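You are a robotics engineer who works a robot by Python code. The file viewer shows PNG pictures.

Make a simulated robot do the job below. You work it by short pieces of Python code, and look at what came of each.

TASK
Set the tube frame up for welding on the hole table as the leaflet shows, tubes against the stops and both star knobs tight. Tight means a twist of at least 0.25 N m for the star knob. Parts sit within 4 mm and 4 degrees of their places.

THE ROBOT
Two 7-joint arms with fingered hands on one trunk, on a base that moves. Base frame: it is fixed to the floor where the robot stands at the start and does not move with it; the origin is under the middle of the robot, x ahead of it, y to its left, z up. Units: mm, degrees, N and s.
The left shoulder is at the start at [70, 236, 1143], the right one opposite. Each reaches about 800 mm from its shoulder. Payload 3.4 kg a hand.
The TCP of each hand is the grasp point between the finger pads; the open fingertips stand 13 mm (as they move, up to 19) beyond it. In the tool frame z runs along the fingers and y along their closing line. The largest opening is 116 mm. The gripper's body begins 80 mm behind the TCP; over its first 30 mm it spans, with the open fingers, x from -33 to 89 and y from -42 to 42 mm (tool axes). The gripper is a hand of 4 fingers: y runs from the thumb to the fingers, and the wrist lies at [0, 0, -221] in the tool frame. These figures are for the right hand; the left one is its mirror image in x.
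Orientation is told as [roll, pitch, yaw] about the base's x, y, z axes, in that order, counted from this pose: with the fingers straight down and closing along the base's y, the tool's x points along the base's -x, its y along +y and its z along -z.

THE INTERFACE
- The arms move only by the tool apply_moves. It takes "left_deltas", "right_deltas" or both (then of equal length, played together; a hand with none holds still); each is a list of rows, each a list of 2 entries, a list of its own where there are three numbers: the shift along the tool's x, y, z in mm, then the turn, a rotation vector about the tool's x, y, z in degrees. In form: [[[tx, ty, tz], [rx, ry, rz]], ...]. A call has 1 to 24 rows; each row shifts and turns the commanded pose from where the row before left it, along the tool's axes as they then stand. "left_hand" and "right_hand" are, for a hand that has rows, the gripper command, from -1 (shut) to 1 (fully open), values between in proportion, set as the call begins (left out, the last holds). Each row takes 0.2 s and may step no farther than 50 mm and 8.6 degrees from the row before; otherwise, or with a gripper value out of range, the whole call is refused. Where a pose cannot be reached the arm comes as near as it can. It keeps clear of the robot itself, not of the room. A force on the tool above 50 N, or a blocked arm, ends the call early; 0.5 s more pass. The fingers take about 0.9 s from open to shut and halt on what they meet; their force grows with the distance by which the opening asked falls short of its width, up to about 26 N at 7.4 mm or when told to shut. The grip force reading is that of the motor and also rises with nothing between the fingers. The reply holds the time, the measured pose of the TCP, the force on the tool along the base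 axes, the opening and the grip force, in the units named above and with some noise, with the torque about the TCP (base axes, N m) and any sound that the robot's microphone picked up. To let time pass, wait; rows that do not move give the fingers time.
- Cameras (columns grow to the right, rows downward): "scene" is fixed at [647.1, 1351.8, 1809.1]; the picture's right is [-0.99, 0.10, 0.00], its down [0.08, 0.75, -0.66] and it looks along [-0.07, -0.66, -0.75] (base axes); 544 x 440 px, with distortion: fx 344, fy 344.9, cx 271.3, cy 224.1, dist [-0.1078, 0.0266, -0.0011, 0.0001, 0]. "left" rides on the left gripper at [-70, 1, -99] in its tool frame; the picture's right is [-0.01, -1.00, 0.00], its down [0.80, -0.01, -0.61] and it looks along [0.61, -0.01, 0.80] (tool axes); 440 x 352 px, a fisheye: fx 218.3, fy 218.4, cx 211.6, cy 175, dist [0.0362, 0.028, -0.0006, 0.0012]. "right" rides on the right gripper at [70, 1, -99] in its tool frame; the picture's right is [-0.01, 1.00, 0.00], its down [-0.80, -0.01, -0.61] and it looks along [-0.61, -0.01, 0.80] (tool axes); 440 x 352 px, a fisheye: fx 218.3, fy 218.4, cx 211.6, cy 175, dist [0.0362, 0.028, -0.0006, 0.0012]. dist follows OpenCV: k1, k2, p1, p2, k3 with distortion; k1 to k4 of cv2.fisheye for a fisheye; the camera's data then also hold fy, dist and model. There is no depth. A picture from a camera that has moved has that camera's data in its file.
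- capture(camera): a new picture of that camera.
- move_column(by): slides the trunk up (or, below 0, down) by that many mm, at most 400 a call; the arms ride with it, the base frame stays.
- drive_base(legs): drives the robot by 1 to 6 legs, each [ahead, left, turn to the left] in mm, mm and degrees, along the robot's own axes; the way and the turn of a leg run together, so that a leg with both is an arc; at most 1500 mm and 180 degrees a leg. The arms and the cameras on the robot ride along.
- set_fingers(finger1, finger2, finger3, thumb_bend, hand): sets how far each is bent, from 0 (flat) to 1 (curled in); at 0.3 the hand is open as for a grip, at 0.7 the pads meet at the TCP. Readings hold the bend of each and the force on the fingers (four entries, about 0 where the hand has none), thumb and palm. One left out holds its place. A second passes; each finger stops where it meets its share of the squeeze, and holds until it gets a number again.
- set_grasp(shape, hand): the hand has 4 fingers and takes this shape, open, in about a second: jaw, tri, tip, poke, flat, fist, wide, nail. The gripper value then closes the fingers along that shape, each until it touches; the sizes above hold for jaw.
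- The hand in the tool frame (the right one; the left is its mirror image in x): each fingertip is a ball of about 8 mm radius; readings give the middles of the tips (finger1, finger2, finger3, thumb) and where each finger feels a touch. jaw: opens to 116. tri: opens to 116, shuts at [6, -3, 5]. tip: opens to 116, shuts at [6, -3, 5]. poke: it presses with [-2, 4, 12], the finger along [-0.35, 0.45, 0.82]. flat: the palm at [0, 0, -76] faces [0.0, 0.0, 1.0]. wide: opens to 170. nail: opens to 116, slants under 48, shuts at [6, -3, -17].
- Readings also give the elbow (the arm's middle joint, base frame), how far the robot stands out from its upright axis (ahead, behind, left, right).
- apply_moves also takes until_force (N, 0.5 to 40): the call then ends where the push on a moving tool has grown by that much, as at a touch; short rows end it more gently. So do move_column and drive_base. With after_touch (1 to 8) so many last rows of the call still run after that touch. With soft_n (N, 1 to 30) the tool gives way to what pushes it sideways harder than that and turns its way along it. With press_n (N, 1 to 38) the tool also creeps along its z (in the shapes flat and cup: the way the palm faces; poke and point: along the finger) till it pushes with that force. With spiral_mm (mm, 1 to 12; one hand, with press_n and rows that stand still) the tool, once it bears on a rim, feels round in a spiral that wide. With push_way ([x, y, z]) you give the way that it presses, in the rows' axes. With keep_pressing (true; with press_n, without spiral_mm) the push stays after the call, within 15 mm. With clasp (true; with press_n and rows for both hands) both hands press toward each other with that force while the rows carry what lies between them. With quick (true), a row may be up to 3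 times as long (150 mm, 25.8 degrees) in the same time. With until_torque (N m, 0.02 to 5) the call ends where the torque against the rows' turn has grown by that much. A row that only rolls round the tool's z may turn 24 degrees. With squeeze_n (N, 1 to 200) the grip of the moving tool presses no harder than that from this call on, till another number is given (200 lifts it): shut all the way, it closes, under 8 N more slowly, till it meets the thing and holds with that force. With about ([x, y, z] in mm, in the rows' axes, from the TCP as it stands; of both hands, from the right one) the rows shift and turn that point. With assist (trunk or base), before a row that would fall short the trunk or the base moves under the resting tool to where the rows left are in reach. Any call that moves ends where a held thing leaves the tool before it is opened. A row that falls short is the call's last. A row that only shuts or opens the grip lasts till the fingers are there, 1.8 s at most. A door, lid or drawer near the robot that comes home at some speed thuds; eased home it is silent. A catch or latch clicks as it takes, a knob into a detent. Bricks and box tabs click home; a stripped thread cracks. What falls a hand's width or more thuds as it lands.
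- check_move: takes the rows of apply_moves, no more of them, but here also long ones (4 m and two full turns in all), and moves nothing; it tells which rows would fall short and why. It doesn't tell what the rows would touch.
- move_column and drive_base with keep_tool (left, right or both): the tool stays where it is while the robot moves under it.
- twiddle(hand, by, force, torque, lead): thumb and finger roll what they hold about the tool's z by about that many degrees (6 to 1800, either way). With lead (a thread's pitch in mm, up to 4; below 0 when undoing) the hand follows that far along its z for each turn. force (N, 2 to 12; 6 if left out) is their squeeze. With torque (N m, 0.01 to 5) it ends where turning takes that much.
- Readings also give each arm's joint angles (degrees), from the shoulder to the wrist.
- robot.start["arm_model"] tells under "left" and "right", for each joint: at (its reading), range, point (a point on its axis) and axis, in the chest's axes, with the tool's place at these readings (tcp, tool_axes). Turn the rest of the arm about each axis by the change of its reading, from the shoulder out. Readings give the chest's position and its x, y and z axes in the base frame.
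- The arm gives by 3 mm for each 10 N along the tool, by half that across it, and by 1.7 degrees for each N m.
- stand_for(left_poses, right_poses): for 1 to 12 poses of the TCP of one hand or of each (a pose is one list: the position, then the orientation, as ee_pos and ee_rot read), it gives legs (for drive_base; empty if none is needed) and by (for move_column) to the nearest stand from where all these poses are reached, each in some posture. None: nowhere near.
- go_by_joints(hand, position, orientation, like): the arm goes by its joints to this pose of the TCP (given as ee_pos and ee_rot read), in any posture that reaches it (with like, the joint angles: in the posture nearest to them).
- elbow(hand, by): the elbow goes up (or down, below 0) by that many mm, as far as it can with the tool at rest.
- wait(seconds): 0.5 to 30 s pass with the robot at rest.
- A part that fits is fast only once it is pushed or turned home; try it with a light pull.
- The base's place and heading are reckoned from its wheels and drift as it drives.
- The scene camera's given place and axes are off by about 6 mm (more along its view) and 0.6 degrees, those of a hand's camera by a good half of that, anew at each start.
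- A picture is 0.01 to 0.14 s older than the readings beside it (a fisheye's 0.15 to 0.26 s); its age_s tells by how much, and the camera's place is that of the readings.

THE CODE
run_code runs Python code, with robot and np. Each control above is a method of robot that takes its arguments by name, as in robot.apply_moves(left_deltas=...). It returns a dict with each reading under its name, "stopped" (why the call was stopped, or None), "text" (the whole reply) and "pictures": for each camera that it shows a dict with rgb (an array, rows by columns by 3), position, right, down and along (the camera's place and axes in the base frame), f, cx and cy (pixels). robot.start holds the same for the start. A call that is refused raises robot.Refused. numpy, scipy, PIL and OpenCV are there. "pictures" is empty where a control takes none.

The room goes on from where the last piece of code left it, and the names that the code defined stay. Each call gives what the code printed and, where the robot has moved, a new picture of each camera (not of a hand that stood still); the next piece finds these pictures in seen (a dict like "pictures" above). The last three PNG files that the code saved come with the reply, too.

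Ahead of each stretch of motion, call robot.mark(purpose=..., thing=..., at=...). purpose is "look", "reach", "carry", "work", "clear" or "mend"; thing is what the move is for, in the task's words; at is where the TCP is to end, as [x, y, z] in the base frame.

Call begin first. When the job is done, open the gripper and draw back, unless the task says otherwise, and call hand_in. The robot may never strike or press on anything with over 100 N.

Request:
begin()

```text
The code runs in /workdir/runs/start0.
t: 0.0
left_ee_pos: [496.3, 233.7, 1075.4]
left_ee_rot: [0.1, 0.0, 0.1]
left_force: [0.1, -0.4, 0.7]
left_torque: [0.03, -0.03, -0.01]
left_width: 115.7
left_grasp_force: 0.0
left_shape: jaw
left_bend: [0.3, 0.3, 0.3, 0.3]
left_finger forces: [0.0, 0.1, 0.0, 0.1, 0.0, 0.1]
left_fingertips: [[-19.2, 65.9, 5.2], [19.1, 65.9, 4.2], [19.8, -65.5, 4.5], [-19.6, -66.0, 5.4]]
left_joint angles: [93.4, 44.7, -67.0, 89.5, -87.7, 115.2, -44.2]
left_elbow: [284.7, 411.0, 1165.7]
right_ee_pos: [480.1, -255.4, 1016.1]
right_ee_rot: [0.0, 0.1, -0.1]
right_force: [0.3, 1.1, -0.6]
right_torque: [0.01, 0.01, -0.01]
right_width: 115.9
right_grasp_force: 0.0
right_shape: jaw
right_bend: [0.3, 0.3, 0.3, 0.3]
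right_finger forces: [0.1, 0.0, 0.0, 0.1, 0.0, 0.1]
right_fingertips: [[18.9, 66.2, 4.8], [-19.0, 65.5, 5.7], [-19.5, -65.5, 5.2], [19.3, -66.4, 5.3]]
right_joint angles: [75.7, 50.1, -54.6, 99.5, -95.8, 115.2, 135.2]
right_elbow: [259.0, -433.0, 1114.5]
trunk travel left (down, up): [-650.0, 290.0]
robot x, y, heading: [-1.4, 3.2, -0.1]
stands out: [592.0, 263.0, 484.0, 507.0]
chest position: [3.0, 0.6, 1143.1]
chest axes: [[1.0, 0.0, -0.003], [0.0, 1.0, 0.0001], [0.003, -0.0001, 1.0]]
at 0 s; pictures: scene, right, left
```

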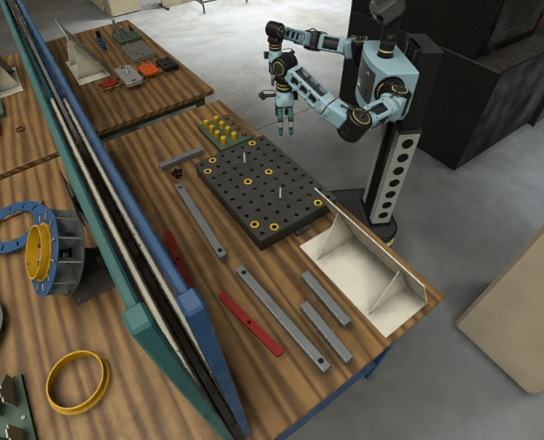

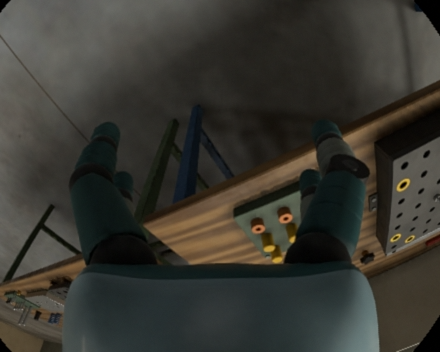

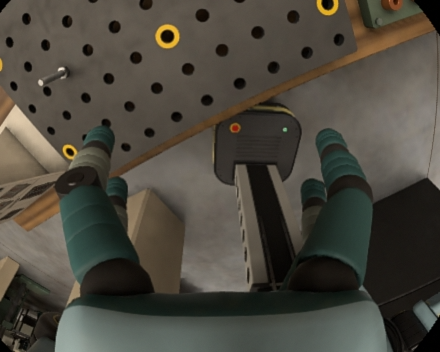

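```python
import numpy as np, cv2
from PIL import Image
S=robot.start
print(S.keys())
for k,p in S['pictures'].items():
    print(k,{a:(b if a!='rgb' else b.shape) for a,b in p.items()})
print(S['arm_model'])
def save(img,name,scale=2,box=None):
    im=Image.fromarray(img)
    if box: im=im.crop(box)
    im=im.resize((int(im.width*scale),int(im.height*scale)),Image.LANCZOS)
    im.save(name)
save(S['pictures']['scene']['rgb'],'s.png',4,(140,90,450,400))
save(S['pictures']['left']['rgb'],'l.png',2.5)
save(S['pictures']['right']['rgb'],'r.png',2.5)
```

```text
dict_keys(['stopped', 'text', 't', 'left_ee_pos', 'left_ee_rot', 'left_force', 'left_torque', 'left_width', 'left_grasp_force', 'left_shape', 'left_bend', 'left_finger forces', 'left_fingertips', 'left_joint angles', 'left_elbow', 'right_ee_pos', 'right_ee_rot', 'right_force', 'right_torque', 'right_width', 'right_grasp_force', 'right_shape', 'right_bend', 'right_finger forces', 'right_fingertips', 'right_joint angles', 'right_elbow', 'trunk travel left (down, up)', 'robot x, y, heading', 'stands out', 'chest position', 'chest axes', 'pictures', 'arm_model'])
scene {'position': array([ 647.1, 1351.8, 1809.1]), 'right': array([-0.9948,  0.1016,  0.    ]), 'down': array([ 0.0763,  0.7474, -0.6599]), 'along': array([-0.067 , -0.6565, -0.7513]), 'f': 344.0, 'cx': 271.3, 'cy': 224.1, 'fy': 344.9, 'dist': array([-1.078e-01,  2.660e-02, -1.100e-03,  1.000e-04,  0.000e+00]), 'model': 'radial', 'age_s': 0.035, 'rgb': (440, 544, 3)}
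right {'position': array([ 408.9, -254.9, 1113.8]), 'right': array([ 0.0098,  1.    , -0.0012]), 'down': array([ 0.7942, -0.0071,  0.6077]), 'along': array([ 0.6077, -0.0069, -0.7942]), 'f': 218.3, 'cx': 211.6, 'cy': 175.0, 'fy': 218.4, 'dist': array([ 0.0362,  0.028 , -0.0006,  0.0012]), 'model': 'fisheye', 'age_s': 0.222, 'rgb': (352, 440, 3)}
left {'position': array([ 566.9,  234.7, 1174.1]), 'right': array([ 9.3e-03, -1.0e+00,  1.0e-04]), 'down': array([-0.7949, -0.0073,  0.6067]), 'along': array([-0.6067, -0.0057, -0.7949]), 'f': 218.3, 'cx': 211.6, 'cy': 175.0, 'fy': 218.4, 'dist': array([ 0.0362,  0.028 , -0.0006,  0.0012]), 'model': 'fisheye', 'age_s': 0.181, 'rgb': (352, 440, 3)}
{'left': {'at': [93.36, 44.75, -67.04, 89.54, -87.67, 115.24, -44.21], 'range': [[-66.0, 170.0], [-23.0, 147.0], [-147.0, 147.0], [2.0, 144.0], [-164.0, 164.0], [-115.0, 115.0], [-172.0, 172.0]], 'point': [[66.5, 169.3, 0.3], [66.5, 236.2, 0.3], [124.7, 294.0, 3.9], [278.3, 410.0, 24.5], [359.5, 367.4, 67.4], [489.2, 233.6, 156.1], [489.5, 233.6, 101.1]], 'axis': [[0.0, -1.0, 0.0001], [-0.0617, 0.0001, 0.9981], [-0.7088, -0.704, -0.0437], [0.3309, -0.2771, -0.9021], [-0.6286, 0.6482, -0.4297], [0.7167, 0.6974, 0.0035], [-0.005, 0.0001, 1.0]], 'slides': [False, False, False, False, False, False, False], 'tcp': [490.3, 233.6, -65.3], 'tool_axes': [[-1.0, -0.0001, -0.005], [-0.0001, 1.0, -0.0001], [0.005, -0.0001, -1.0]]}, 'right': {'at': [75.66, 50.1, -54.58, 99.48, -95.82, 115.22, 135.17], 'range': [[-66.0, 170.0], [-23.0, 147.0], [-147.0, 147.0], [2.0, 144.0], [-164.0, 164.0], [-115.0, 115.0], [-172.0, 172.0]], 'point': [[66.5, -169.1, 0.3], [66.5, -236.0, 0.3], [117.6, -298.9, -12.6], [258.1, -430.8, -30.9], [340.9, -387.7, 8.3], [472.0, -255.2, 96.8], [472.3, -255.2, 41.9]], 'axis': [[0.0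, -1.0, 0.0001], [-0.2448, -0.0001, -0.9696], [0.622, -0.7672, -0.157], [-0.2316, -0.3717, 0.899], [0.6354, 0.642, 0.4291], [-0.7094, 0.7048, -0.0041], [0.0052, -0.0006, -1.0]], 'slides': [False, False, False, False, False, False, False], 'tcp': [473.2, -255.3, -124.6], 'tool_axes': [[-1.0, -0.0002, -0.0052], [-0.0002, 1.0, -0.0006], [0.0052, -0.0006, -1.0]]}}
at 0 s; pictures: s.png, l.png, r.png
```

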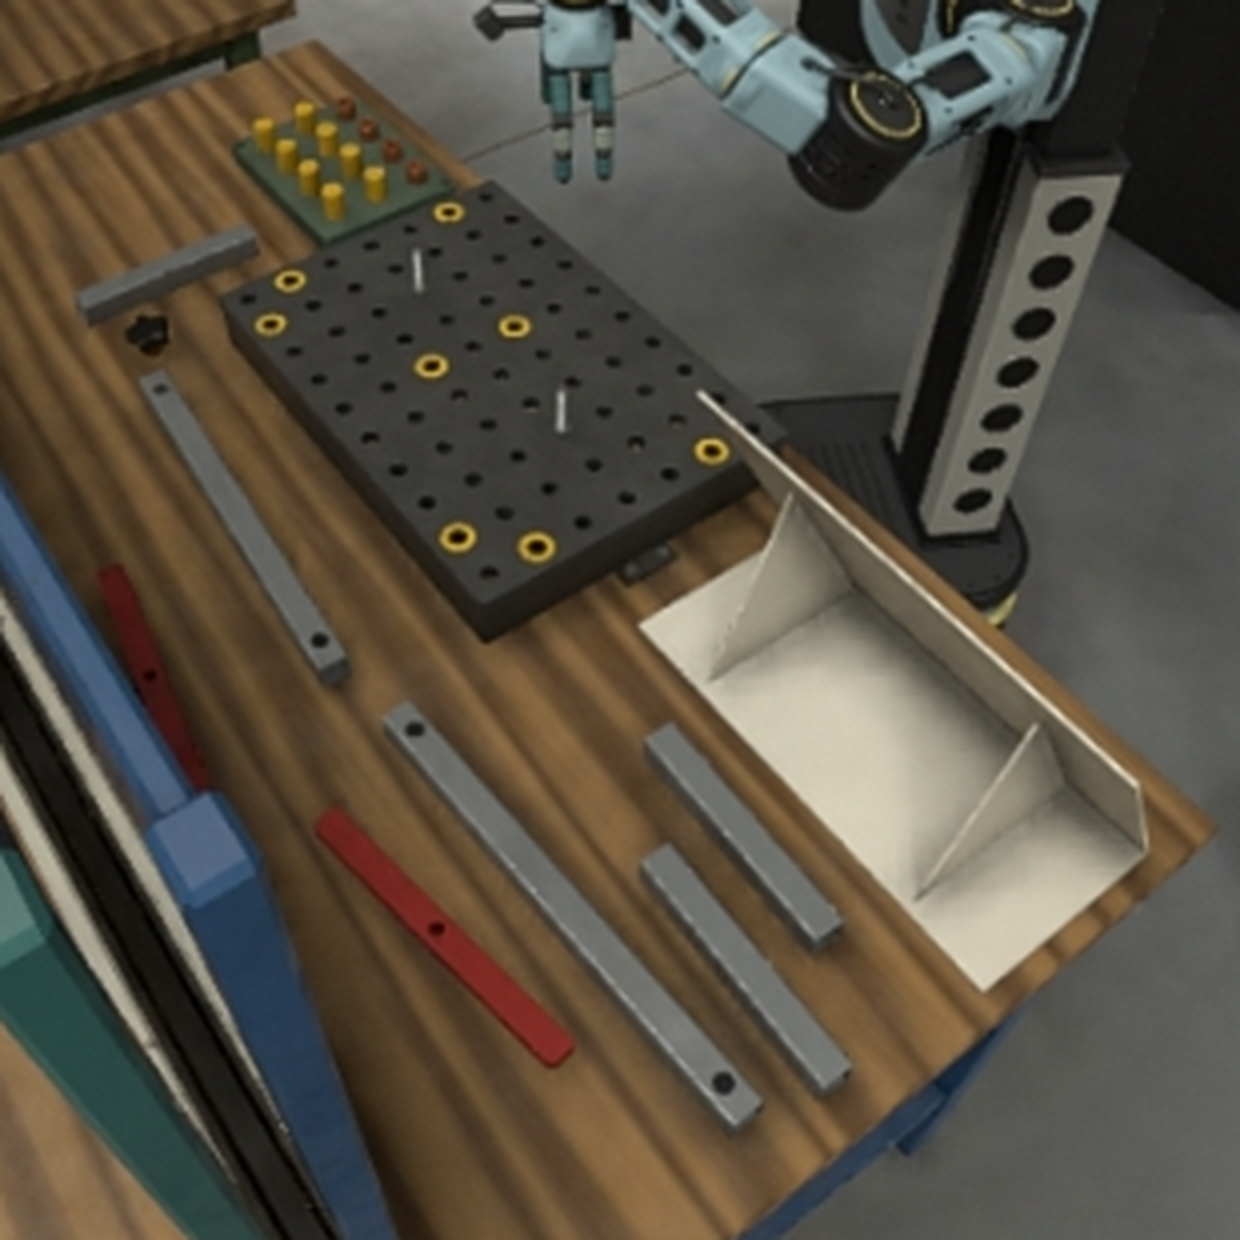

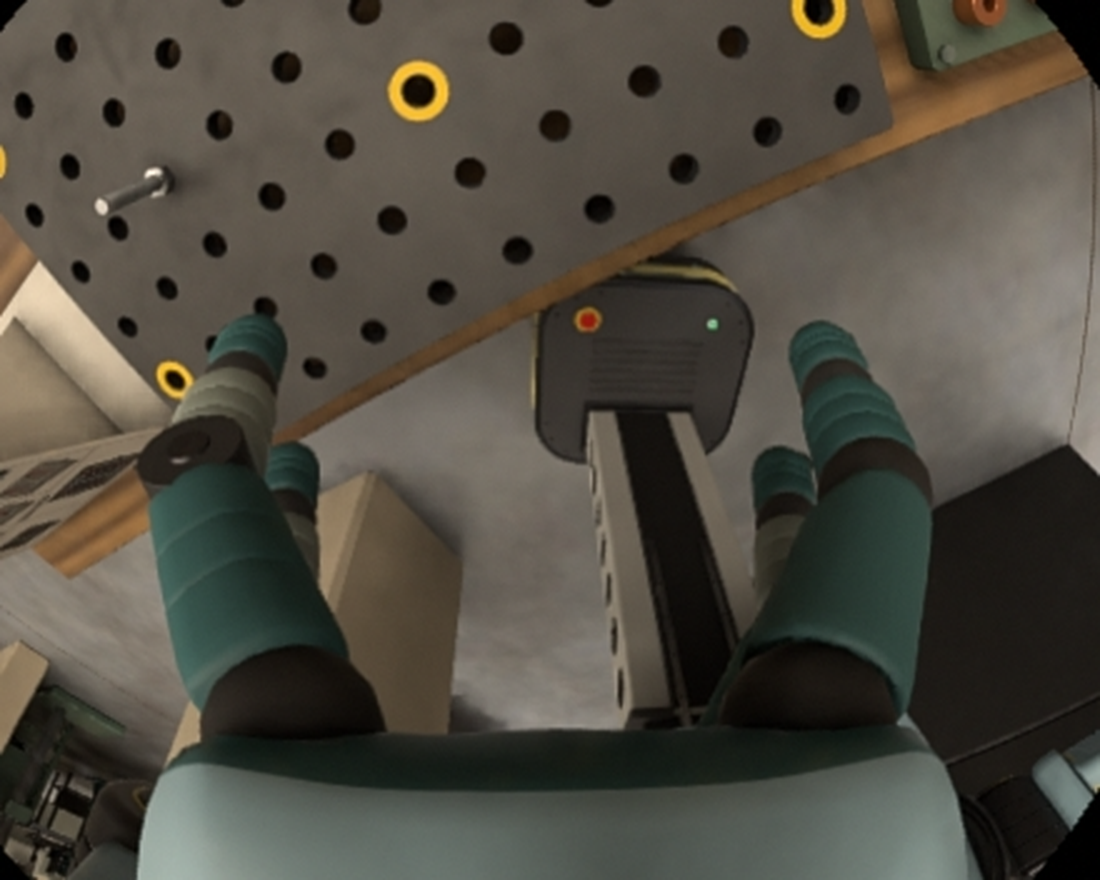

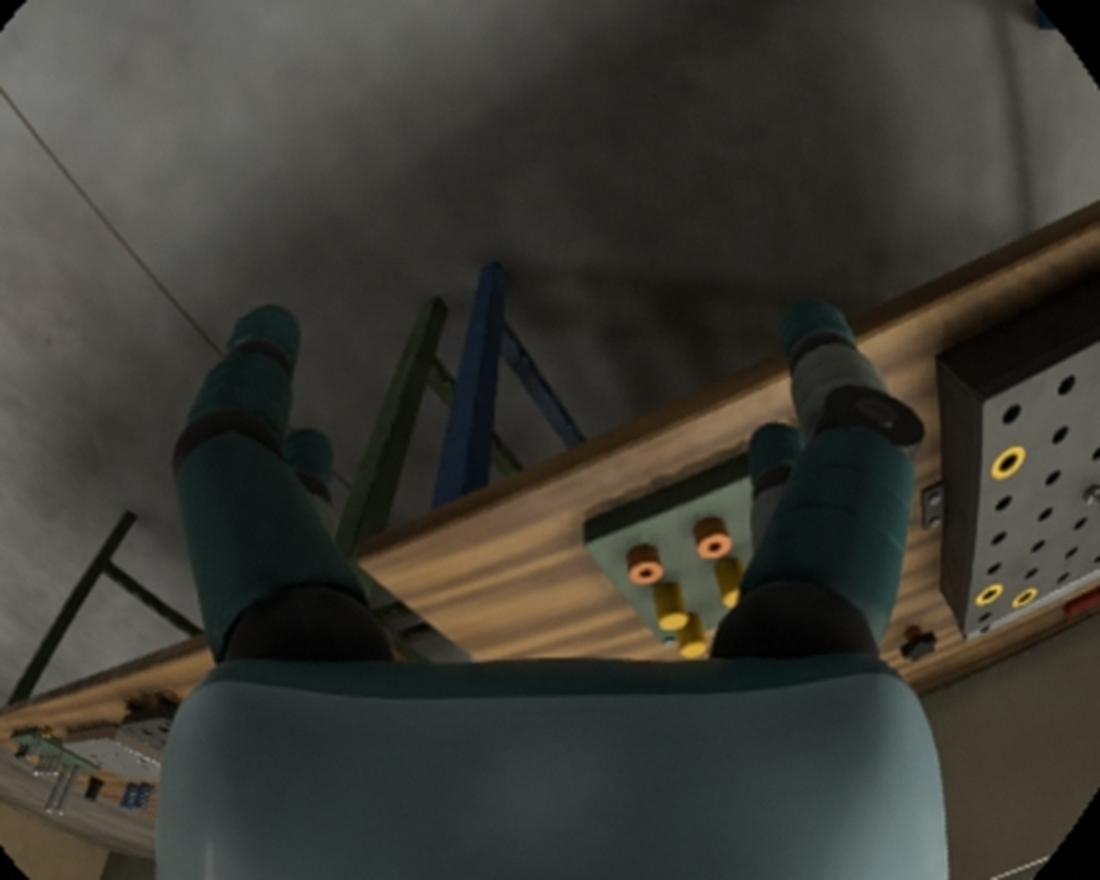

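```python
from scipy.spatial.transform import Rotation as Rot
from scipy.optimize import least_squares
def Kmat(p): return np.array([[p['f'],0,p['cx']],[0,p['fy'],p['cy']],[0,0,1.]])
def camR(p):
    R=np.array([p['right'],p['down'],p['along']],float).T
    u,s,vt=np.linalg.svd(R); return u@vt
def proj(p,P):
    P=np.atleast_2d(np.asarray(P,float)); c=(P-p['position'])@camR(p)
    d=p['dist']
    if p['model']=='fisheye':
        r=np.hypot(c[:,0],c[:,1]); th=np.arctan2(r,c[:,2])
        td=th*(1+d[0]*th**2+d[1]*th**4+d[2]*th**6+d[3]*th**8)
        s=td/np.maximum(r,1e-9); x=c[:,0]*s;y=c[:,1]*s
    else:
        x0=c[:,0]/c[:,2];y0=c[:,1]/c[:,2];r2=x0*x0+y0*y0
        k=1+d[0]*r2+d[1]*r2*r2+d[4]*r2**3
        x=x0*k+2*d[2]*x0*y0+d[3]*(r2+2*x0*x0); y=y0*k+d[2]*(r2+2*y0*y0)+2*d[3]*x0*y0
    return np.stack([p['f']*x+p['cx'],p['fy']*y+p['cy']],1)
def rays(p,uv):
    uv=np.atleast_2d(np.asarray(uv,float)); d=p['dist']
    x=(uv[:,0]-p['cx'])/p['f'];y=(uv[:,1]-p['cy'])/p['fy']
    if p['model']=='fisheye':
        td=np.hypot(x,y); th=td.copy()
        for i in range(20):
            f=th*(1+d[0]*th**2+d[1]*th**4+d[2]*th**6+d[3]*th**8)-td
            th-=f/(1+3*d[0]*th**2+5*d[1]*th**4+7*d[2]*th**6+9*d[3]*th**8)
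        s=np.sin(th)/np.maximum(td,1e-9); c=np.stack([x*s,y*s,np.cos(th)],1)
    else:
        x0=x.copy();y0=y.copy()
        for i in range(30):
            r2=x0*x0+y0*y0;k=1+d[0]*r2+d[1]*r2*r2+d[4]*r2**3
            x0,y0=(x-2*d[2]*x0*y0-d[3]*(r2+2*x0*x0))/k,(y-d[2]*(r2+2*y0*y0)-2*d[3]*x0*y0)/k
        c=np.stack([x0,y0,np.ones_like(x0)],1);c/=np.linalg.norm(c,axis=1)[:,None]
    return c@camR(p).T
def onz(p,uv,z):
    r=rays(p,uv); t=(z-p['position'][2])/r[:,2]; return p['position']+r*t[:,None]
def tri(obs):
    A=np.zeros((3,3));b=np.zeros(3)
    for p,uv in obs:
        r=rays(p,uv)[0];M=np.eye(3)-np.outer(r,r);A+=M;b+=M@p['position']
    X=np.linalg.solve(A,b)
    return X,[np.round(proj(p,X)[0]-uv,1) for p,uv in obs]
def cap(cam,n=4):
    ims=[];
    for i in range(n):
        r=robot.capture(camera=cam); p=r['pictures'][cam]; ims.append(p['rgb'].astype(float))
    p=dict(p); p['rgb']=np.clip(np.mean(ims,0)+.5,0,255).astype(np.uint8); return p
r=robot.capture(camera='scene'); print(r['text'][:300])
sc0=cap('scene',6); l0=cap('left'); r0=cap('right')
print(r.keys())
def s4(x,y): return (140+x/4-.5+.125,90+y/4-.5+.125)
def h25(x,y): return ((x+.5)/2.5-.5,(y+.5)/2.5-.5)
print(tri([(sc0,s4(514,326)),(l0,h25(418,90))]))
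print(tri([(sc0,s4(449,212)),(l0,h25(819,10)),(r0,h25(1008,462))]))
print(tri([(sc0,s4(711,451)),(l0,h25(174,380))]))
print(tri([(sc0,s4(290,281)),(r0,h25(989,595))]))
print(tri([(sc0,s4(270,324)),(r0,h25(1025,598))]))
print(tri([(sc0,s4(561,391)),(l0,h25(102,206))]))
save(sc0['rgb'],'s.png',2.5)
```

```text
taken
dict_keys(['stopped', 'text', 'taken', 'pictures'])
(array([556.21409901, 284.79449247, 911.73503268]), [array([-1.3,  0.1]), array([-0.1,  4.5])])
(array([608.03915126,  81.73133252, 892.99014872]), [array([-0.8,  3.2]), array([9.5, 6.2]), array([3.2, 2.9])])
(array([392.84929815, 471.48823855, 898.65753915]), [array([-2.2,  1.1]), array([1.1, 5.2])])
(array([774.69129062, 168.62642484, 891.68803936]), [array([1.2, 0.9]), array([-0.9,  2.6])])
(array([794.03553552, 236.57277932, 890.67374541]), [array([1.3, 1. ]), array([-0.9,  2.5])])
(array([526.83857848, 432.06276146, 954.5679651 ]), [array([-1.4,  0.3]), array([0.8, 4.3])])
at 0 s; pictures: s.png
```

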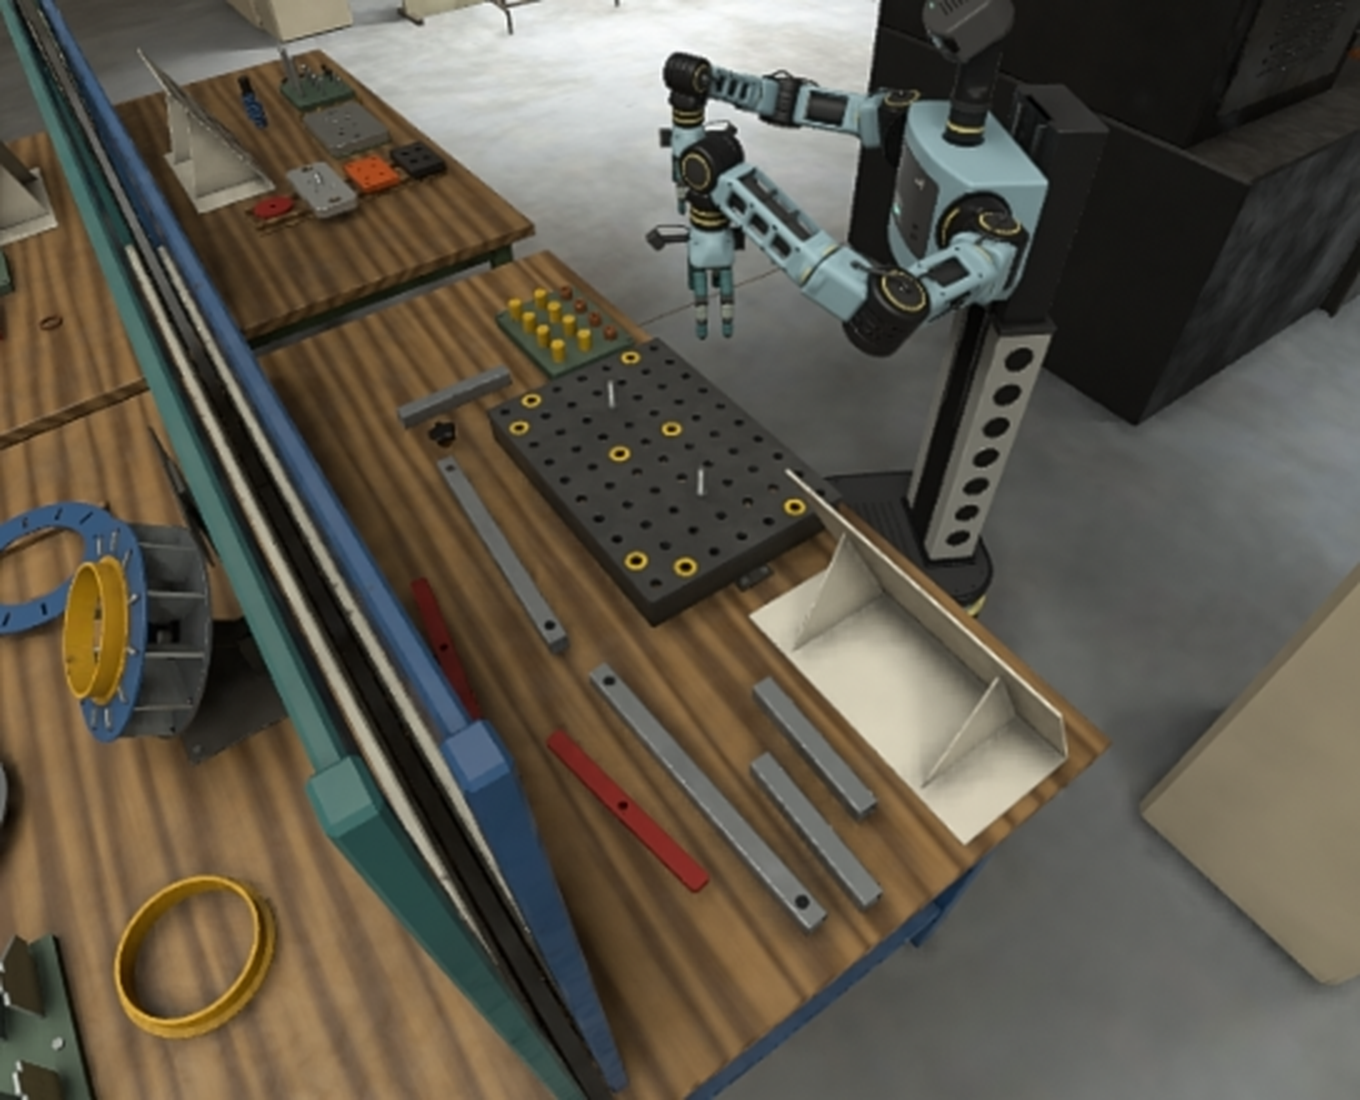

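```python
# initial homography from hand-picked holes: (i: depth 0..6, j: left 0..9)
pts={(0,0):s4(486,197),(1,0):s4(449,212),(5,0):s4(290,281),(6,0):s4(248,299),(6,1):s4(270,324),(6,8):s4(458,538),(5,9):s4(537,547),(1,9):s4(711,451),(6,9):s4(489,573),(0,7):s4(684,370)}
def grid(par,ij,pitch=50):
    ij=np.atleast_2d(ij).astype(float); a=np.radians(par[3]);c,s=np.cos(a),np.sin(a)
    return np.stack([par[0]+pitch*(c*ij[:,0]-s*ij[:,1]),par[1]+pitch*(s*ij[:,0]+c*ij[:,1]),np.full(len(ij),par[2])],1)
ij=np.array(list(pts.keys()));uv=np.array(list(pts.values()))
f=least_squares(lambda q:(proj(sc0,grid(q,ij))-uv).ravel(),[560,60,890,27]);print(f.x,np.abs(f.fun).max())
G0=f.x
allij=np.array([(i,j) for i in range(7) for j in range(10)])
def overlay(p,P,name,scale=3,box=None,col=(255,0,0),labels=None):
    im=Image.fromarray(p['rgb'])
    x0=y0=0
    if box: im=im.crop(box);x0,y0=box[:2]
    im=np.array(im.resize((int(im.width*scale),int(im.height*scale)),Image.BICUBIC))
    if P is not None and len(P):
        for k,q in enumerate(proj(p,P)):
            c=(int(round((q[0]-x0+.5)*scale-.5)),int(round((q[1]-y0+.5)*scale-.5)))
            if abs(c[0])<5000 and abs(c[1])<5000:
                cv2.circle(im,c,2,col,-1)
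                if labels is not None: cv2.putText(im,str(labels[k]),(c[0]+4,c[1]-4),0,.4,(0,255,255),1)
    Image.fromarray(im).save(name)
overlay(sc0,grid(G0,allij),'s.png',6,(180,110,360,270),labels=[f'{i}{j}' for i,j in allij])
overlay(l0,grid(G0,allij),'l.png',2.5,labels=[f'{i}{j}' for i,j in allij])
overlay(r0,grid(G0,allij),'r.png',2.5,labels=[f'{i}{j}' for i,j in allij])
```

```text
[560.72831501  59.33455379 907.48099778  29.26612807] 0.7462016631994572
at 0 s; pictures: s.png, l.png, r.png
```

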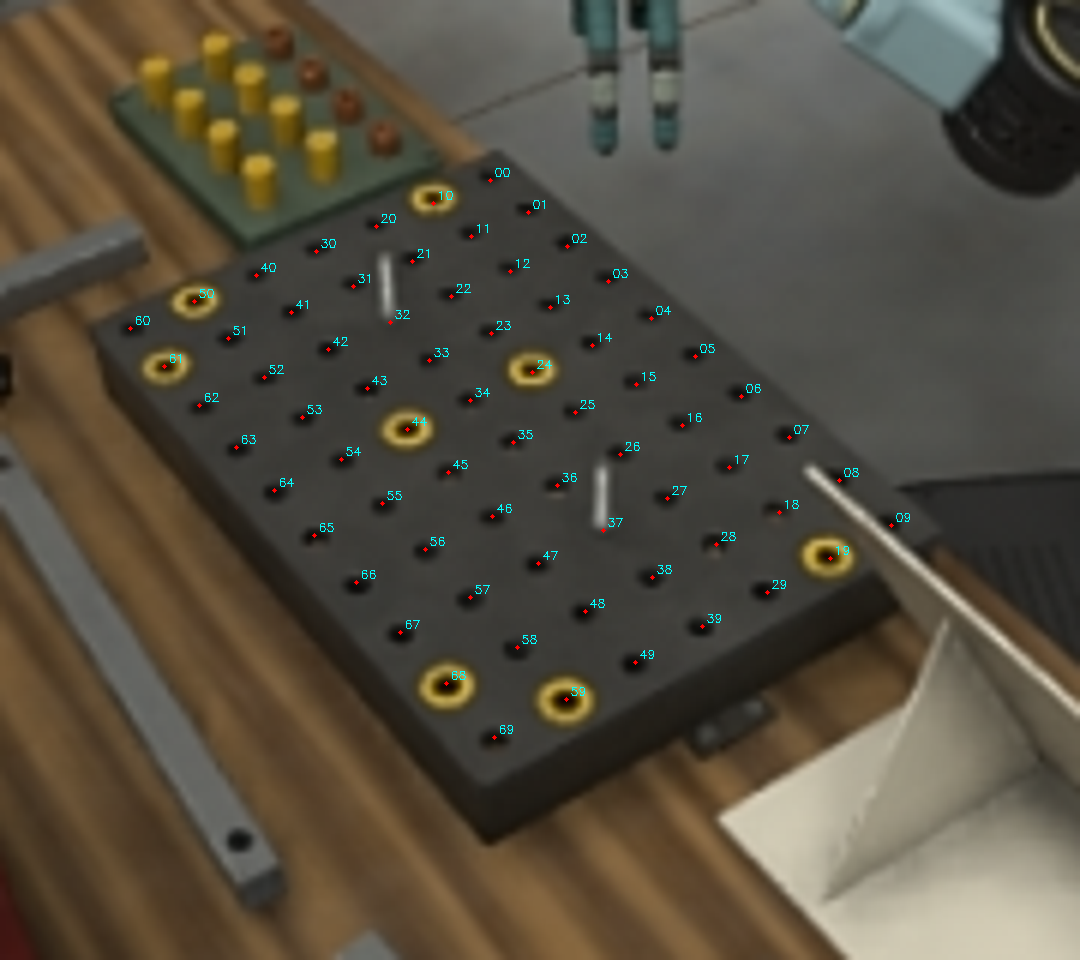

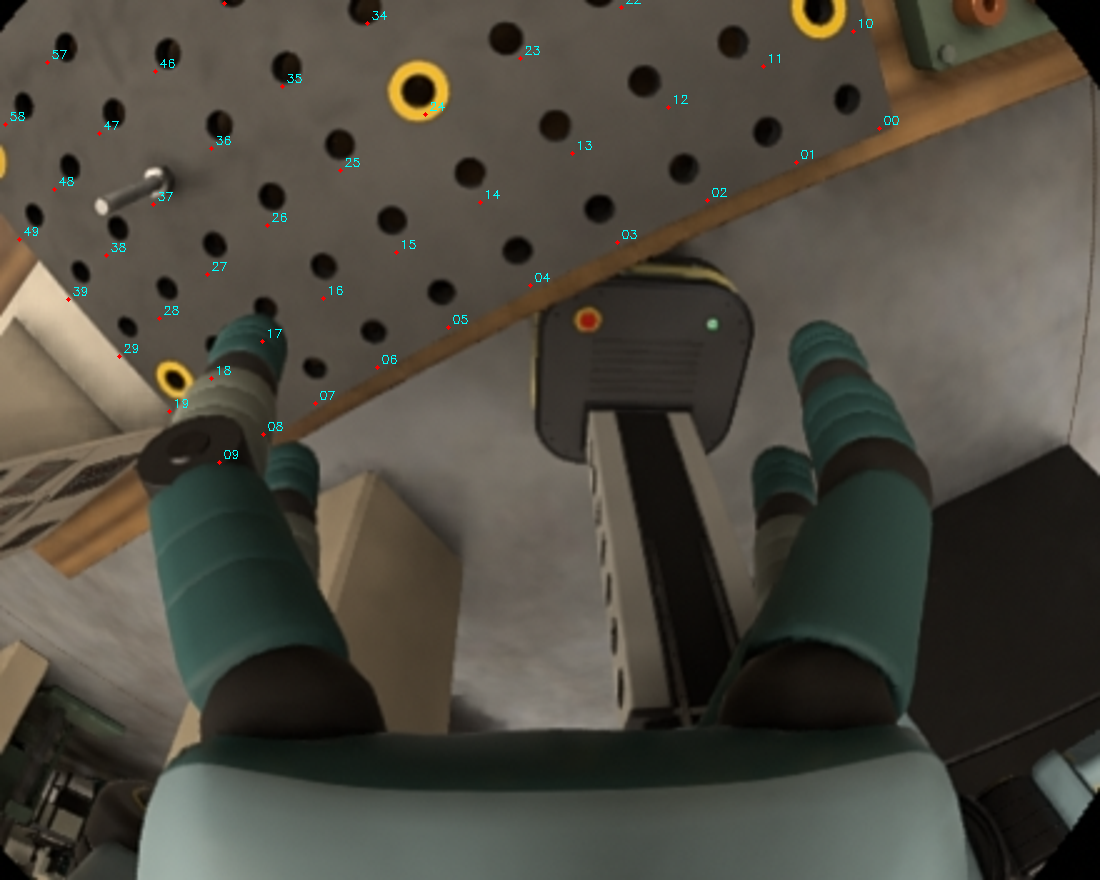

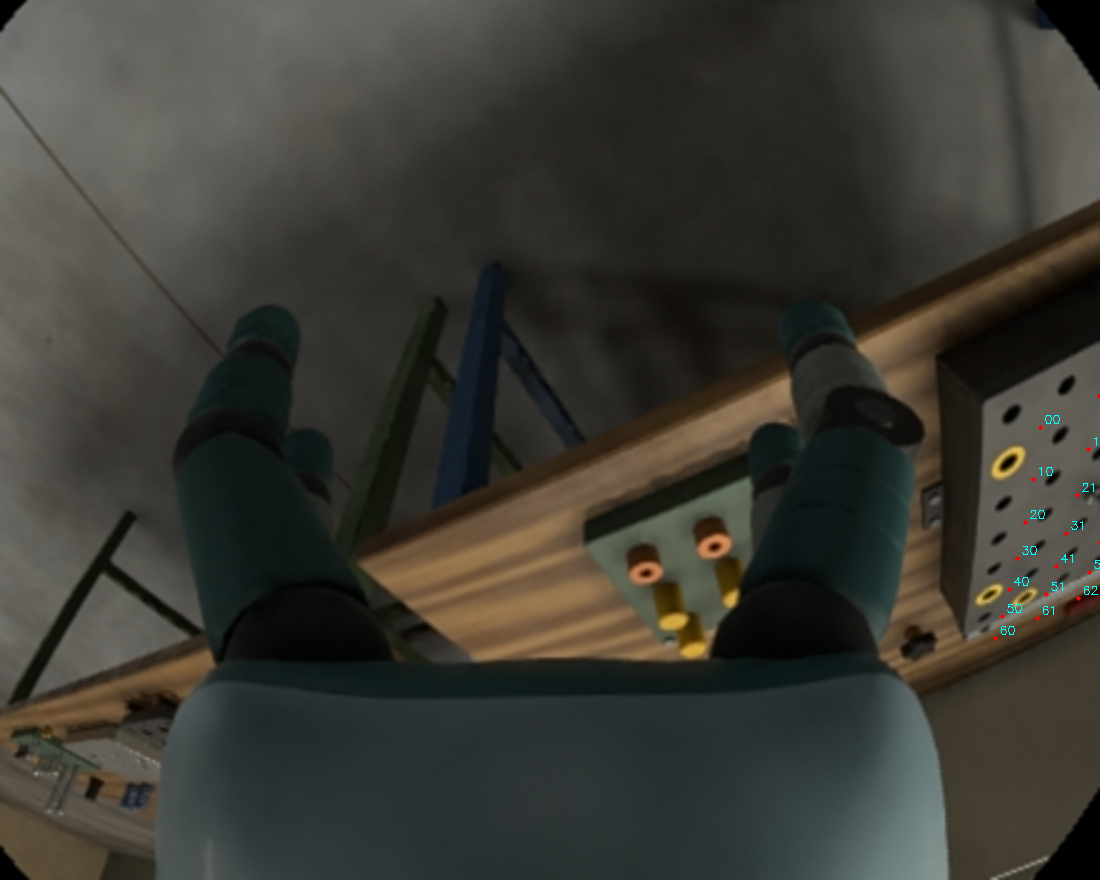

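```python
from scipy import ndimage as ndi
def rectify(p,W2B,x0,x1,y0,y1,z,res=0.5):
    # top view in a frame given by W2B(points)->base ; rows: decreasing X(depth), cols: decreasing Y (left->right)
    xs=np.arange(x1,x0,-res);ys=np.arange(y1,y0,-res)
    X,Y=np.meshgrid(xs,ys,indexing='ij')
    P=W2B(np.stack([X.ravel(),Y.ravel(),np.full(X.size,z)],1))
    q=proj(p,P).astype(np.float32)
    return cv2.remap(p['rgb'],q[:,0].reshape(X.shape),q[:,1].reshape(X.shape),cv2.INTER_CUBIC)
def mkT(g):
    a=np.radians(g[3]);c,s=np.cos(a),np.sin(a);R=np.array([[c,-s,0],[s,c,0],[0,0,1]]);t=np.array(g[:3],float)
    return (lambda P:np.asarray(P,float)@R.T+t),(lambda P:(np.asarray(P,float)-t)@R)
YEL=[(1,0),(5,0),(6,1),(6,8),(5,9),(1,9),(2,4),(4,4)]
STUD=[(3,2),(3,7)]
def findholes(p,W2B,rad=16,skip=(),minpx=2.0,verbose=False):
    out={}
    H,Wd=p['rgb'].shape[:2]
    for i in range(7):
        for j in range(10):
            if (i,j) in STUD or (i,j) in skip: continue
            c=np.array([50.*i,50.*j,0]); q=proj(p,W2B(c))[0]
            if not(5<q[0]<Wd-6 and 5<q[1]<H-6): continue
            if ((W2B(c)-p['position'])@camR(p))[2]<=0: continue
            ok=True
            for it in range(2):
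                res=.5
                im=rectify(p,W2B,c[0]-rad,c[0]+rad,c[1]-rad,c[1]+rad,0,res).astype(float)
                g=im.mean(2); n=g.shape[0]
                yy,xx=np.mgrid[:g.shape[0],:g.shape[1]]; rr=np.hypot(yy-rad/res,xx-rad/res)*res
                if (i,j) in YEL:
                    ye=np.clip((im[...,0]+im[...,1])/2-im[...,2]-25,0,None)
                    if ye.max()<25: ok=False;break
                    m=ye>ye.max()*.5; m2=ndi.binary_fill_holes(m)
                    if m2.sum()-m.sum()<100: ok=False;break
                    m=m2&~m; 
                    lab,nl=ndi.label(m); m=lab==1+np.argmax(ndi.sum(m,lab,range(1,nl+1)))
                else:
                    bg=np.median(g[(rr>10)&(rr<rad)]); lo=np.percentile(g[rr<rad-3],3)
                    if lo>bg*.65: ok=False;break
                    m=(g<(bg+lo)/2); lab,nl=ndi.label(m)
                    if nl==0: ok=False;break
                    best=None
                    for k in range(1,nl+1):
                        mm=lab==k; a=mm.sum()*res*res
                        if 70<a<260 and not(mm[0].any() or mm[-1].any() or mm[:,0].any() or mm[:,-1].any()): best=mm
                    if best is None: ok=False;break
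                    m=ndi.binary_fill_holes(best)
                cy,cx=ndi.center_of_mass(m)
                c=c+np.array([rad-cy*res,rad-cx*res,0])
                dia=2*np.sqrt(m.sum()*res*res/np.pi)
                ev=np.linalg.eigvalsh(np.cov(np.stack([yy[m],xx[m]])))
                if ev[0]/ev[1]<.55: ok=False;break
            if ok: out[(i,j)]=(proj(p,W2B(c))[0],c[:2]-[50*i,50*j],dia)
    return out
lp={(2,4):h25(418,90),(1,0):h25(819,10),(0,0):h25(847,98),(0,3):h25(599,208),(0,7):h25(314,367),(1,9):h25(174,380),(4,6):h25(167,53),(5,7):h25(65,46)}
ij=np.array(list(lp.keys()));uv=np.array(list(lp.values()))
f=least_squares(lambda q:(proj(l0,grid(q,ij))-uv).ravel(),G0);print('left',f.x,np.abs(f.fun).max());GL=f.x
rp={(0,0):h25(1012,412),(1,0):h25(1008,462),(0,1):h25(1067,384),(5,0):h25(989,595),(6,1):h25(1025,598),(2,0):h25(1003,503)}
ij=np.array(list(rp.keys()));uv=np.array(list(rp.values()))
f=least_squares(lambda q:(proj(r0,grid(q,ij))-uv).ravel(),G0);print('right',f.x,np.abs(f.fun).max());GR=f.x
hl=findholes(l0,mkT(GL)[0]);hs=findholes(sc0,mkT(G0)[0]);hr=findholes(r0,mkT(GR)[0])
print(len(hl),len(hs),len(hr),np.median([v[2] for v in hl.values()]))
for nm,p,h,g in(('l',l0,hl,GL),('s',sc0,hs,G0)):
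    ij=np.array(list(h.keys()));uv=np.array([v[0] for v in h.values()])
    f=least_squares(lambda q:(proj(p,grid(q,ij))-uv).ravel(),g,loss='soft_l1',f_scale=.3);print(nm,f.x,np.std(f.fun))
Image.fromarray(rectify(sc0,mkT(G0)[0],-150,750,-450,1050,-45,1.1)).save('s.png')
```

```text
left [572.00186796  66.5929832  882.68719467  29.47441093] 0.720106130088749
right [571.72564888  66.9015278  876.64769108  30.11389567] 0.3222606390259841
31 64 15 15.716503163191918
l [572.26836607  66.79218464 882.31806857  29.57578279] 0.08856691805066721
s [561.49084446  57.32347343 906.16079155  29.33768156] 0.2793207833052739
at 0 s; pictures: s.png
```

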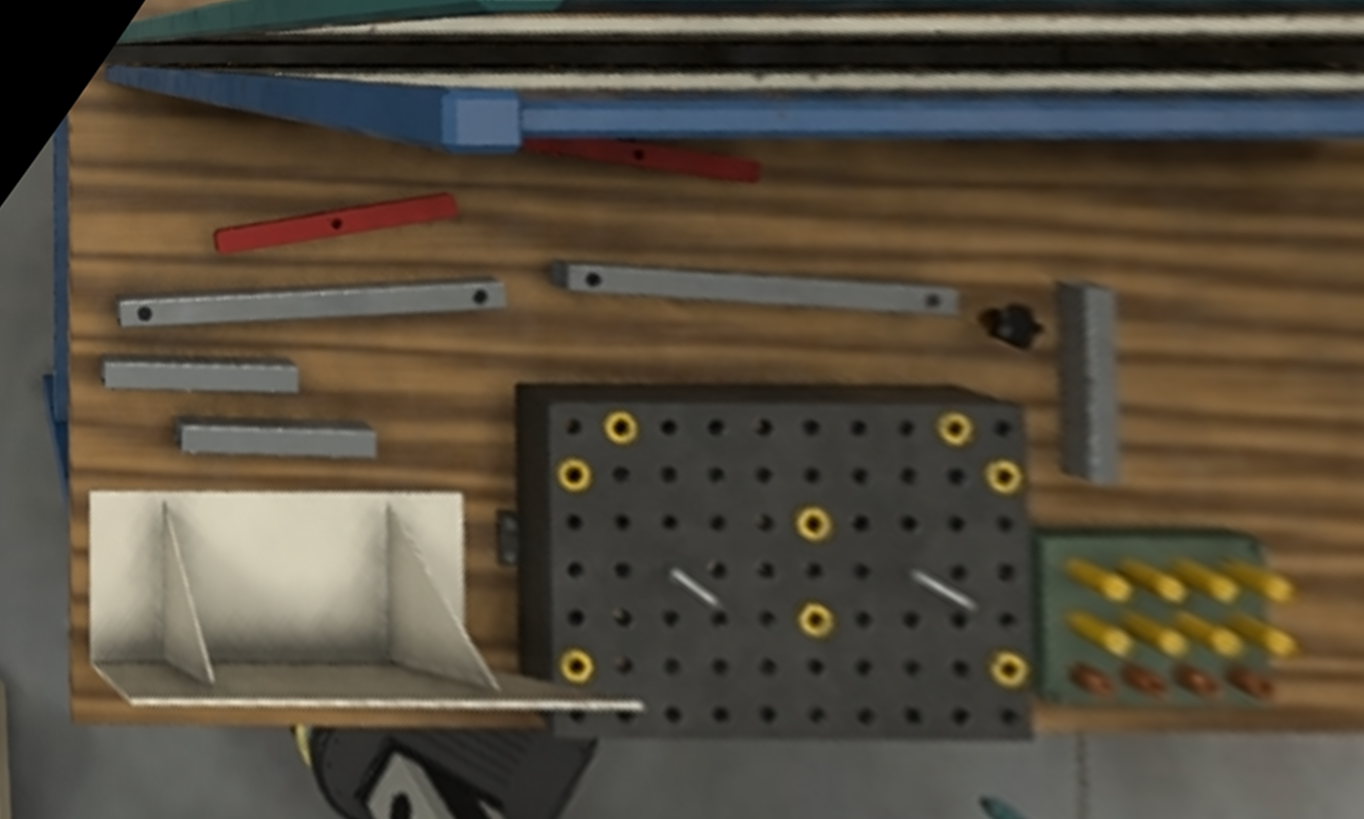

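```python
GT=np.array([572.1,66.8,880.5,29.6]); W2B,B2W=mkT(GT)
def adj(p,q):
    R=Rot.from_rotvec(np.radians(q[3:6])).as_matrix()@camR(p)
    o=dict(p);o['position']=p['position']+q[:3];o['right'],o['down'],o['along']=R.T;return o
def pnp(p,h,W2B,prior=None):
    ij=np.array(list(h.keys()));uv=np.array([v[0] for v in h.values()]);P=W2B(np.c_[ij*50.,np.zeros(len(ij))])
    def res(q):
        r=(proj(adj(p,q),P)-uv).ravel()/.15
        if prior is not None: r=np.r_[r,q[:3]/prior[0],q[3:]/prior[1]]
        return r
    f=least_squares(res,np.zeros(6),loss='soft_l1');return adj(p,f.x),f.x,np.std(f.fun[:uv.size])*.15
scA,q,e=pnp(sc0,hs,W2B,(8,.8));print('scene',q,e);SCQ=q
lA,q,e=pnp(l0,hl,W2B,(4,.4));print('left',q,e)
rA,q,e=pnp(r0,hr,W2B,(4,.4));print('right',q,e)
def T(obs):
    X,e=tri(obs);return np.round(B2W(X),1),np.round(X,1),e
print('stud top',T([(scA,s4(561,391)),(lA,h25(102,206))]))
print('table corner bottom?',T([(scA,s4(495,181)),(lA,h25(892,128)),(rA,h25(984,399))]))
print('bench corner right',T([(scA,s4(316,40)),(rA,h25(362,560))]))
print('bench corner left',T([(scA,s4(1216,828)),(lA,h25(68,576))]))
print('knob',T([(scA,s4(148,332)),(rA,h25(918,645))]))
print('bush0',T([(scA,s4(345,106)),(rA,h25(646,572))]),T([(scA,s4(368,127)),(rA,h25(714,546))]))
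print('pin',T([(scA,s4(304,108)),(rA,h25(673,620))]),T([(scA,s4(264,124)),(rA,h25(692,649))]))
print('column foot',T([(scA,s4(921,533)),(lA,h25(587,410))]))
save(sc0['rgb'],'s.png',5,(290,10,470,260))
save(l0['rgb'],'l.png',6,(0,90,130,250))
```

```text
scene [-5.22562879 -0.95843266 -1.51989556  1.03568258 -0.62734321  0.27472055] 0.09100116310983568
left [-0.11375595 -0.22237049 -1.93863321  0.03995004  0.02561633  0.02080626] 0.0857611476716773
right [-5.1988179  -2.04608685  5.48329122  0.08310917 -0.006943   -0.5351587 ] 0.059669389075399995
stud top (array([150.5, 350.8,  55.7]), array([529.7, 446.1, 936.2]), [array([ 0.2, -0. ]), array([-0.1, -0.5])])
table corner bottom? (array([-26.2, -22.5,  -1.5]), array([560.4,  34.3, 879. ]), [array([-0.4, -0.2]), array([-0.7,  0.7]), array([ 0. , -0.4])])
bench corner right (array([ -63.3, -518.3,  -65.9]), array([ 773.1, -415.1,  814.6]), [array([0.2, 0.2]), array([-0.3,  0.6])])
bench corner left (array([-60.2, 973.9, -66.9]), array([ 38.7, 883.9, 813.6]), [array([-0.4,  0.3]), array([0.1, 0.4])])
knob (array([395.4, -60.7, -39.5]), array([945.9, 209.3, 841. ]), [array([0.1, 0.1]), array([-0.1,  0.2])])
bush0 (array([  19.5, -287.8,  -20.9]), array([ 731.2, -173.8,  859.6]), [array([-0.2, -0.2]), array([ 0.2, -0.6])]) (array([  20. , -231.8,  -21.4]), array([ 704. , -124.9,  859.1]), [array([-0.3, -0.3]), array([ 0.4, -1. ])])
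pin (array([  73.9, -288.7,   -4.9]), array([ 778.9, -147.7,  875.6]), [array([0.1, 0.1]), array([-0.1,  0.2])]) (array([ 129.6, -289.6,   -5.5]), array([ 827.9, -121. ,  875. ]), [array([-0.1, -0.1]), array([ 0.1, -0.2])])
column foot (array([-512.9,  346.7, -602.3]), array([-45.1, 114.9, 278.2]), [array([-0.1,  0.1]), array([0. , 0.1])])
at 0 s; pictures: s.png, l.png
```

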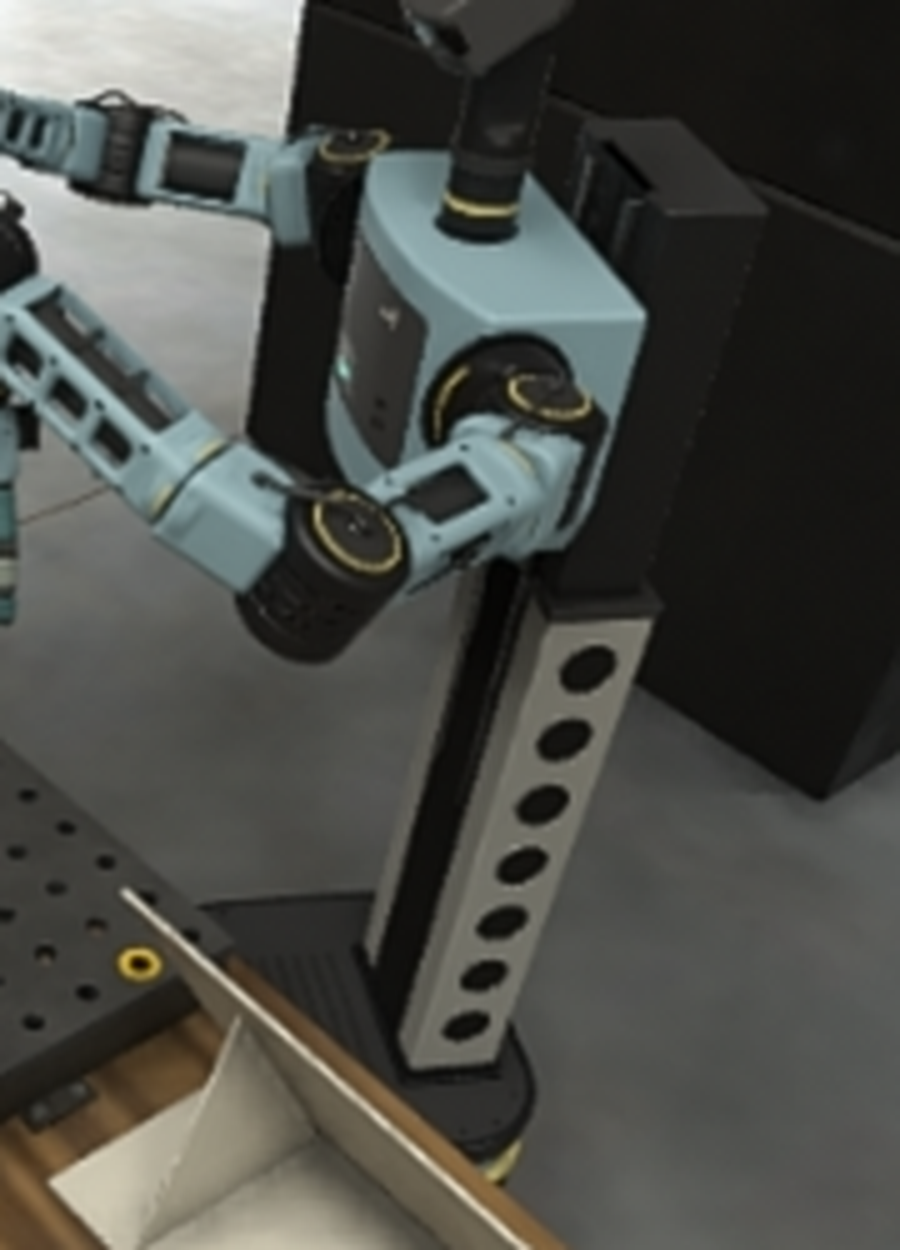

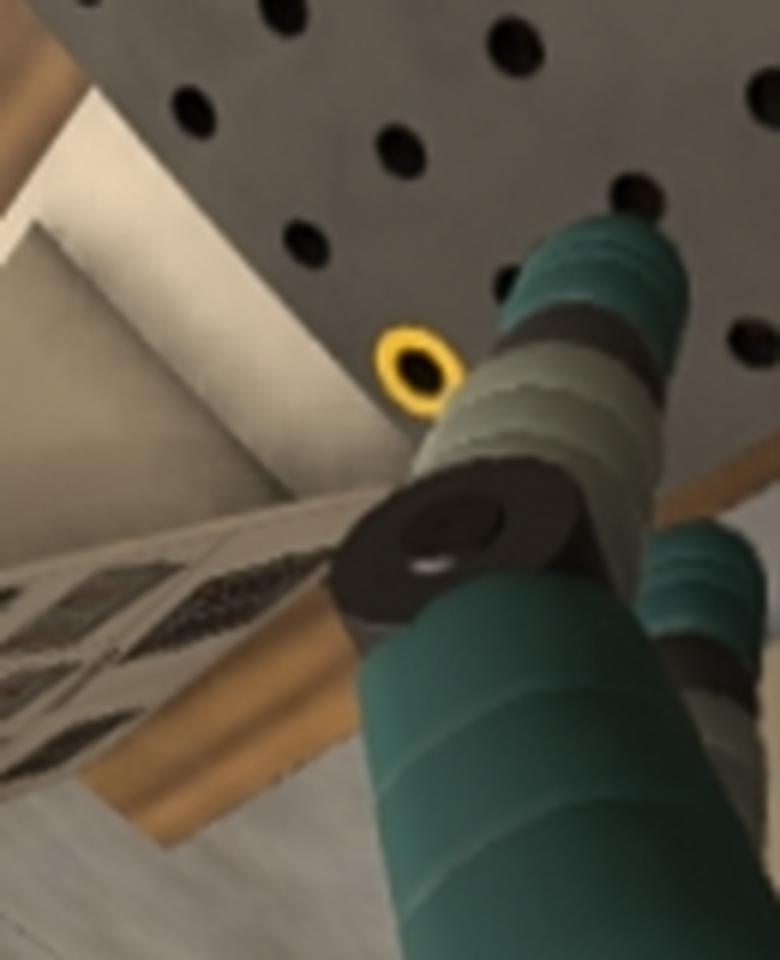

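```python
def gridview(p,W2B,x0,x1,y0,y1,z,res,name,step=50):
    im=rectify(p,W2B,x0,x1,y0,y1,z,res).copy()
    for X in np.arange(np.ceil(x0/step)*step,x1,step):
        r=int(round((x1-X)/res));cv2.line(im,(0,r),(8,r),(0,255,255),1);cv2.putText(im,str(int(X)),(10,r+4),0,.35,(0,255,255),1)
        for Y in np.arange(np.ceil(y0/step)*step,y1,step):
            c=int(round((y1-Y)/res));cv2.circle(im,(c,r),1,(0,255,255),-1)
    for Y in np.arange(np.ceil(y0/step)*step,y1,step):
        c=int(round((y1-Y)/res));cv2.line(im,(c,0),(c,8),(0,255,255),1);cv2.putText(im,str(int(Y)),(c-12,20),0,.35,(0,255,255),1)
    Image.fromarray(im).save(name)
gridview(scA,W2B,-150,750,-550,1050,-40,1.1,'s.png')
def oz(p,uv,z): return np.round(B2W(onz(p,uv,GT[2]+z)),1)
print('base plate',oz(scA,[s4(640,626),s4(985,990),s4(1147,848),s4(850,583),s4(1065,787)],-62))
for z in (100,150,200,250): print(z,oz(scA,[s4(699,393),s4(1138,784)],z))
def s25(x,y): return h25(x,y)
print('post foot',oz(scA,[s25(628,1085),s25(610,1095)],-65))
for z in (300,400,500,600): print(z,oz(scA,[s25(478,722),s25(508,760),s25(468,783),s25(440,741)],z))
print(T([(scA,s4(699,393)),(lA,(60,171))]))
```

```text
base plate [[197.8 536.4 -62. ]
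 [196.6 954.8 -62. ]
 [  2.7 951.4 -62. ]
 [ 10.6 610.6 -62. ]
 [ 13.9 873.1 -62. ]]
100 [[ 83.2 459.2 100. ]
 [ 81.7 936.7 100. ]]
150 [[120.2 496.8 150. ]
 [118.8 945.5 150. ]]
200 [[157.1 534.5 200. ]
 [155.9 954.3 200. ]]
250 [[194.1 572.1 250. ]
 [192.9 963.1 250. ]]
post foot [[666.5 935.1 -65. ]
 [686.8 932.5 -65. ]]
300 [[631.7 691.3 300. ]
 [627.6 736.7 300. ]
 [663.7 736.3 300. ]
 [665.9 689.2 300. ]]
400 [[641.8 753.6 400. ]
 [638.3 791.7 400. ]
 [668.6 791.4 400. ]
 [670.5 751.8 400. ]]
500 [[651.8 815.9 500. ]
 [649.1 846.8 500. ]
 [673.6 846.6 500. ]
 [675.1 814.5 500. ]]
600 [[661.9 878.2 600. ]
 [659.8 901.9 600. ]
 [678.6 901.7 600. ]
 [679.8 877.1 600. ]]
(array([ 47.6, 428.8,  60.3]), array([401.6, 463.2, 940.8]), [array([ 1.2, -0.8]), array([-0.9, -3.4])])
at 0 s; pictures: s.png
```

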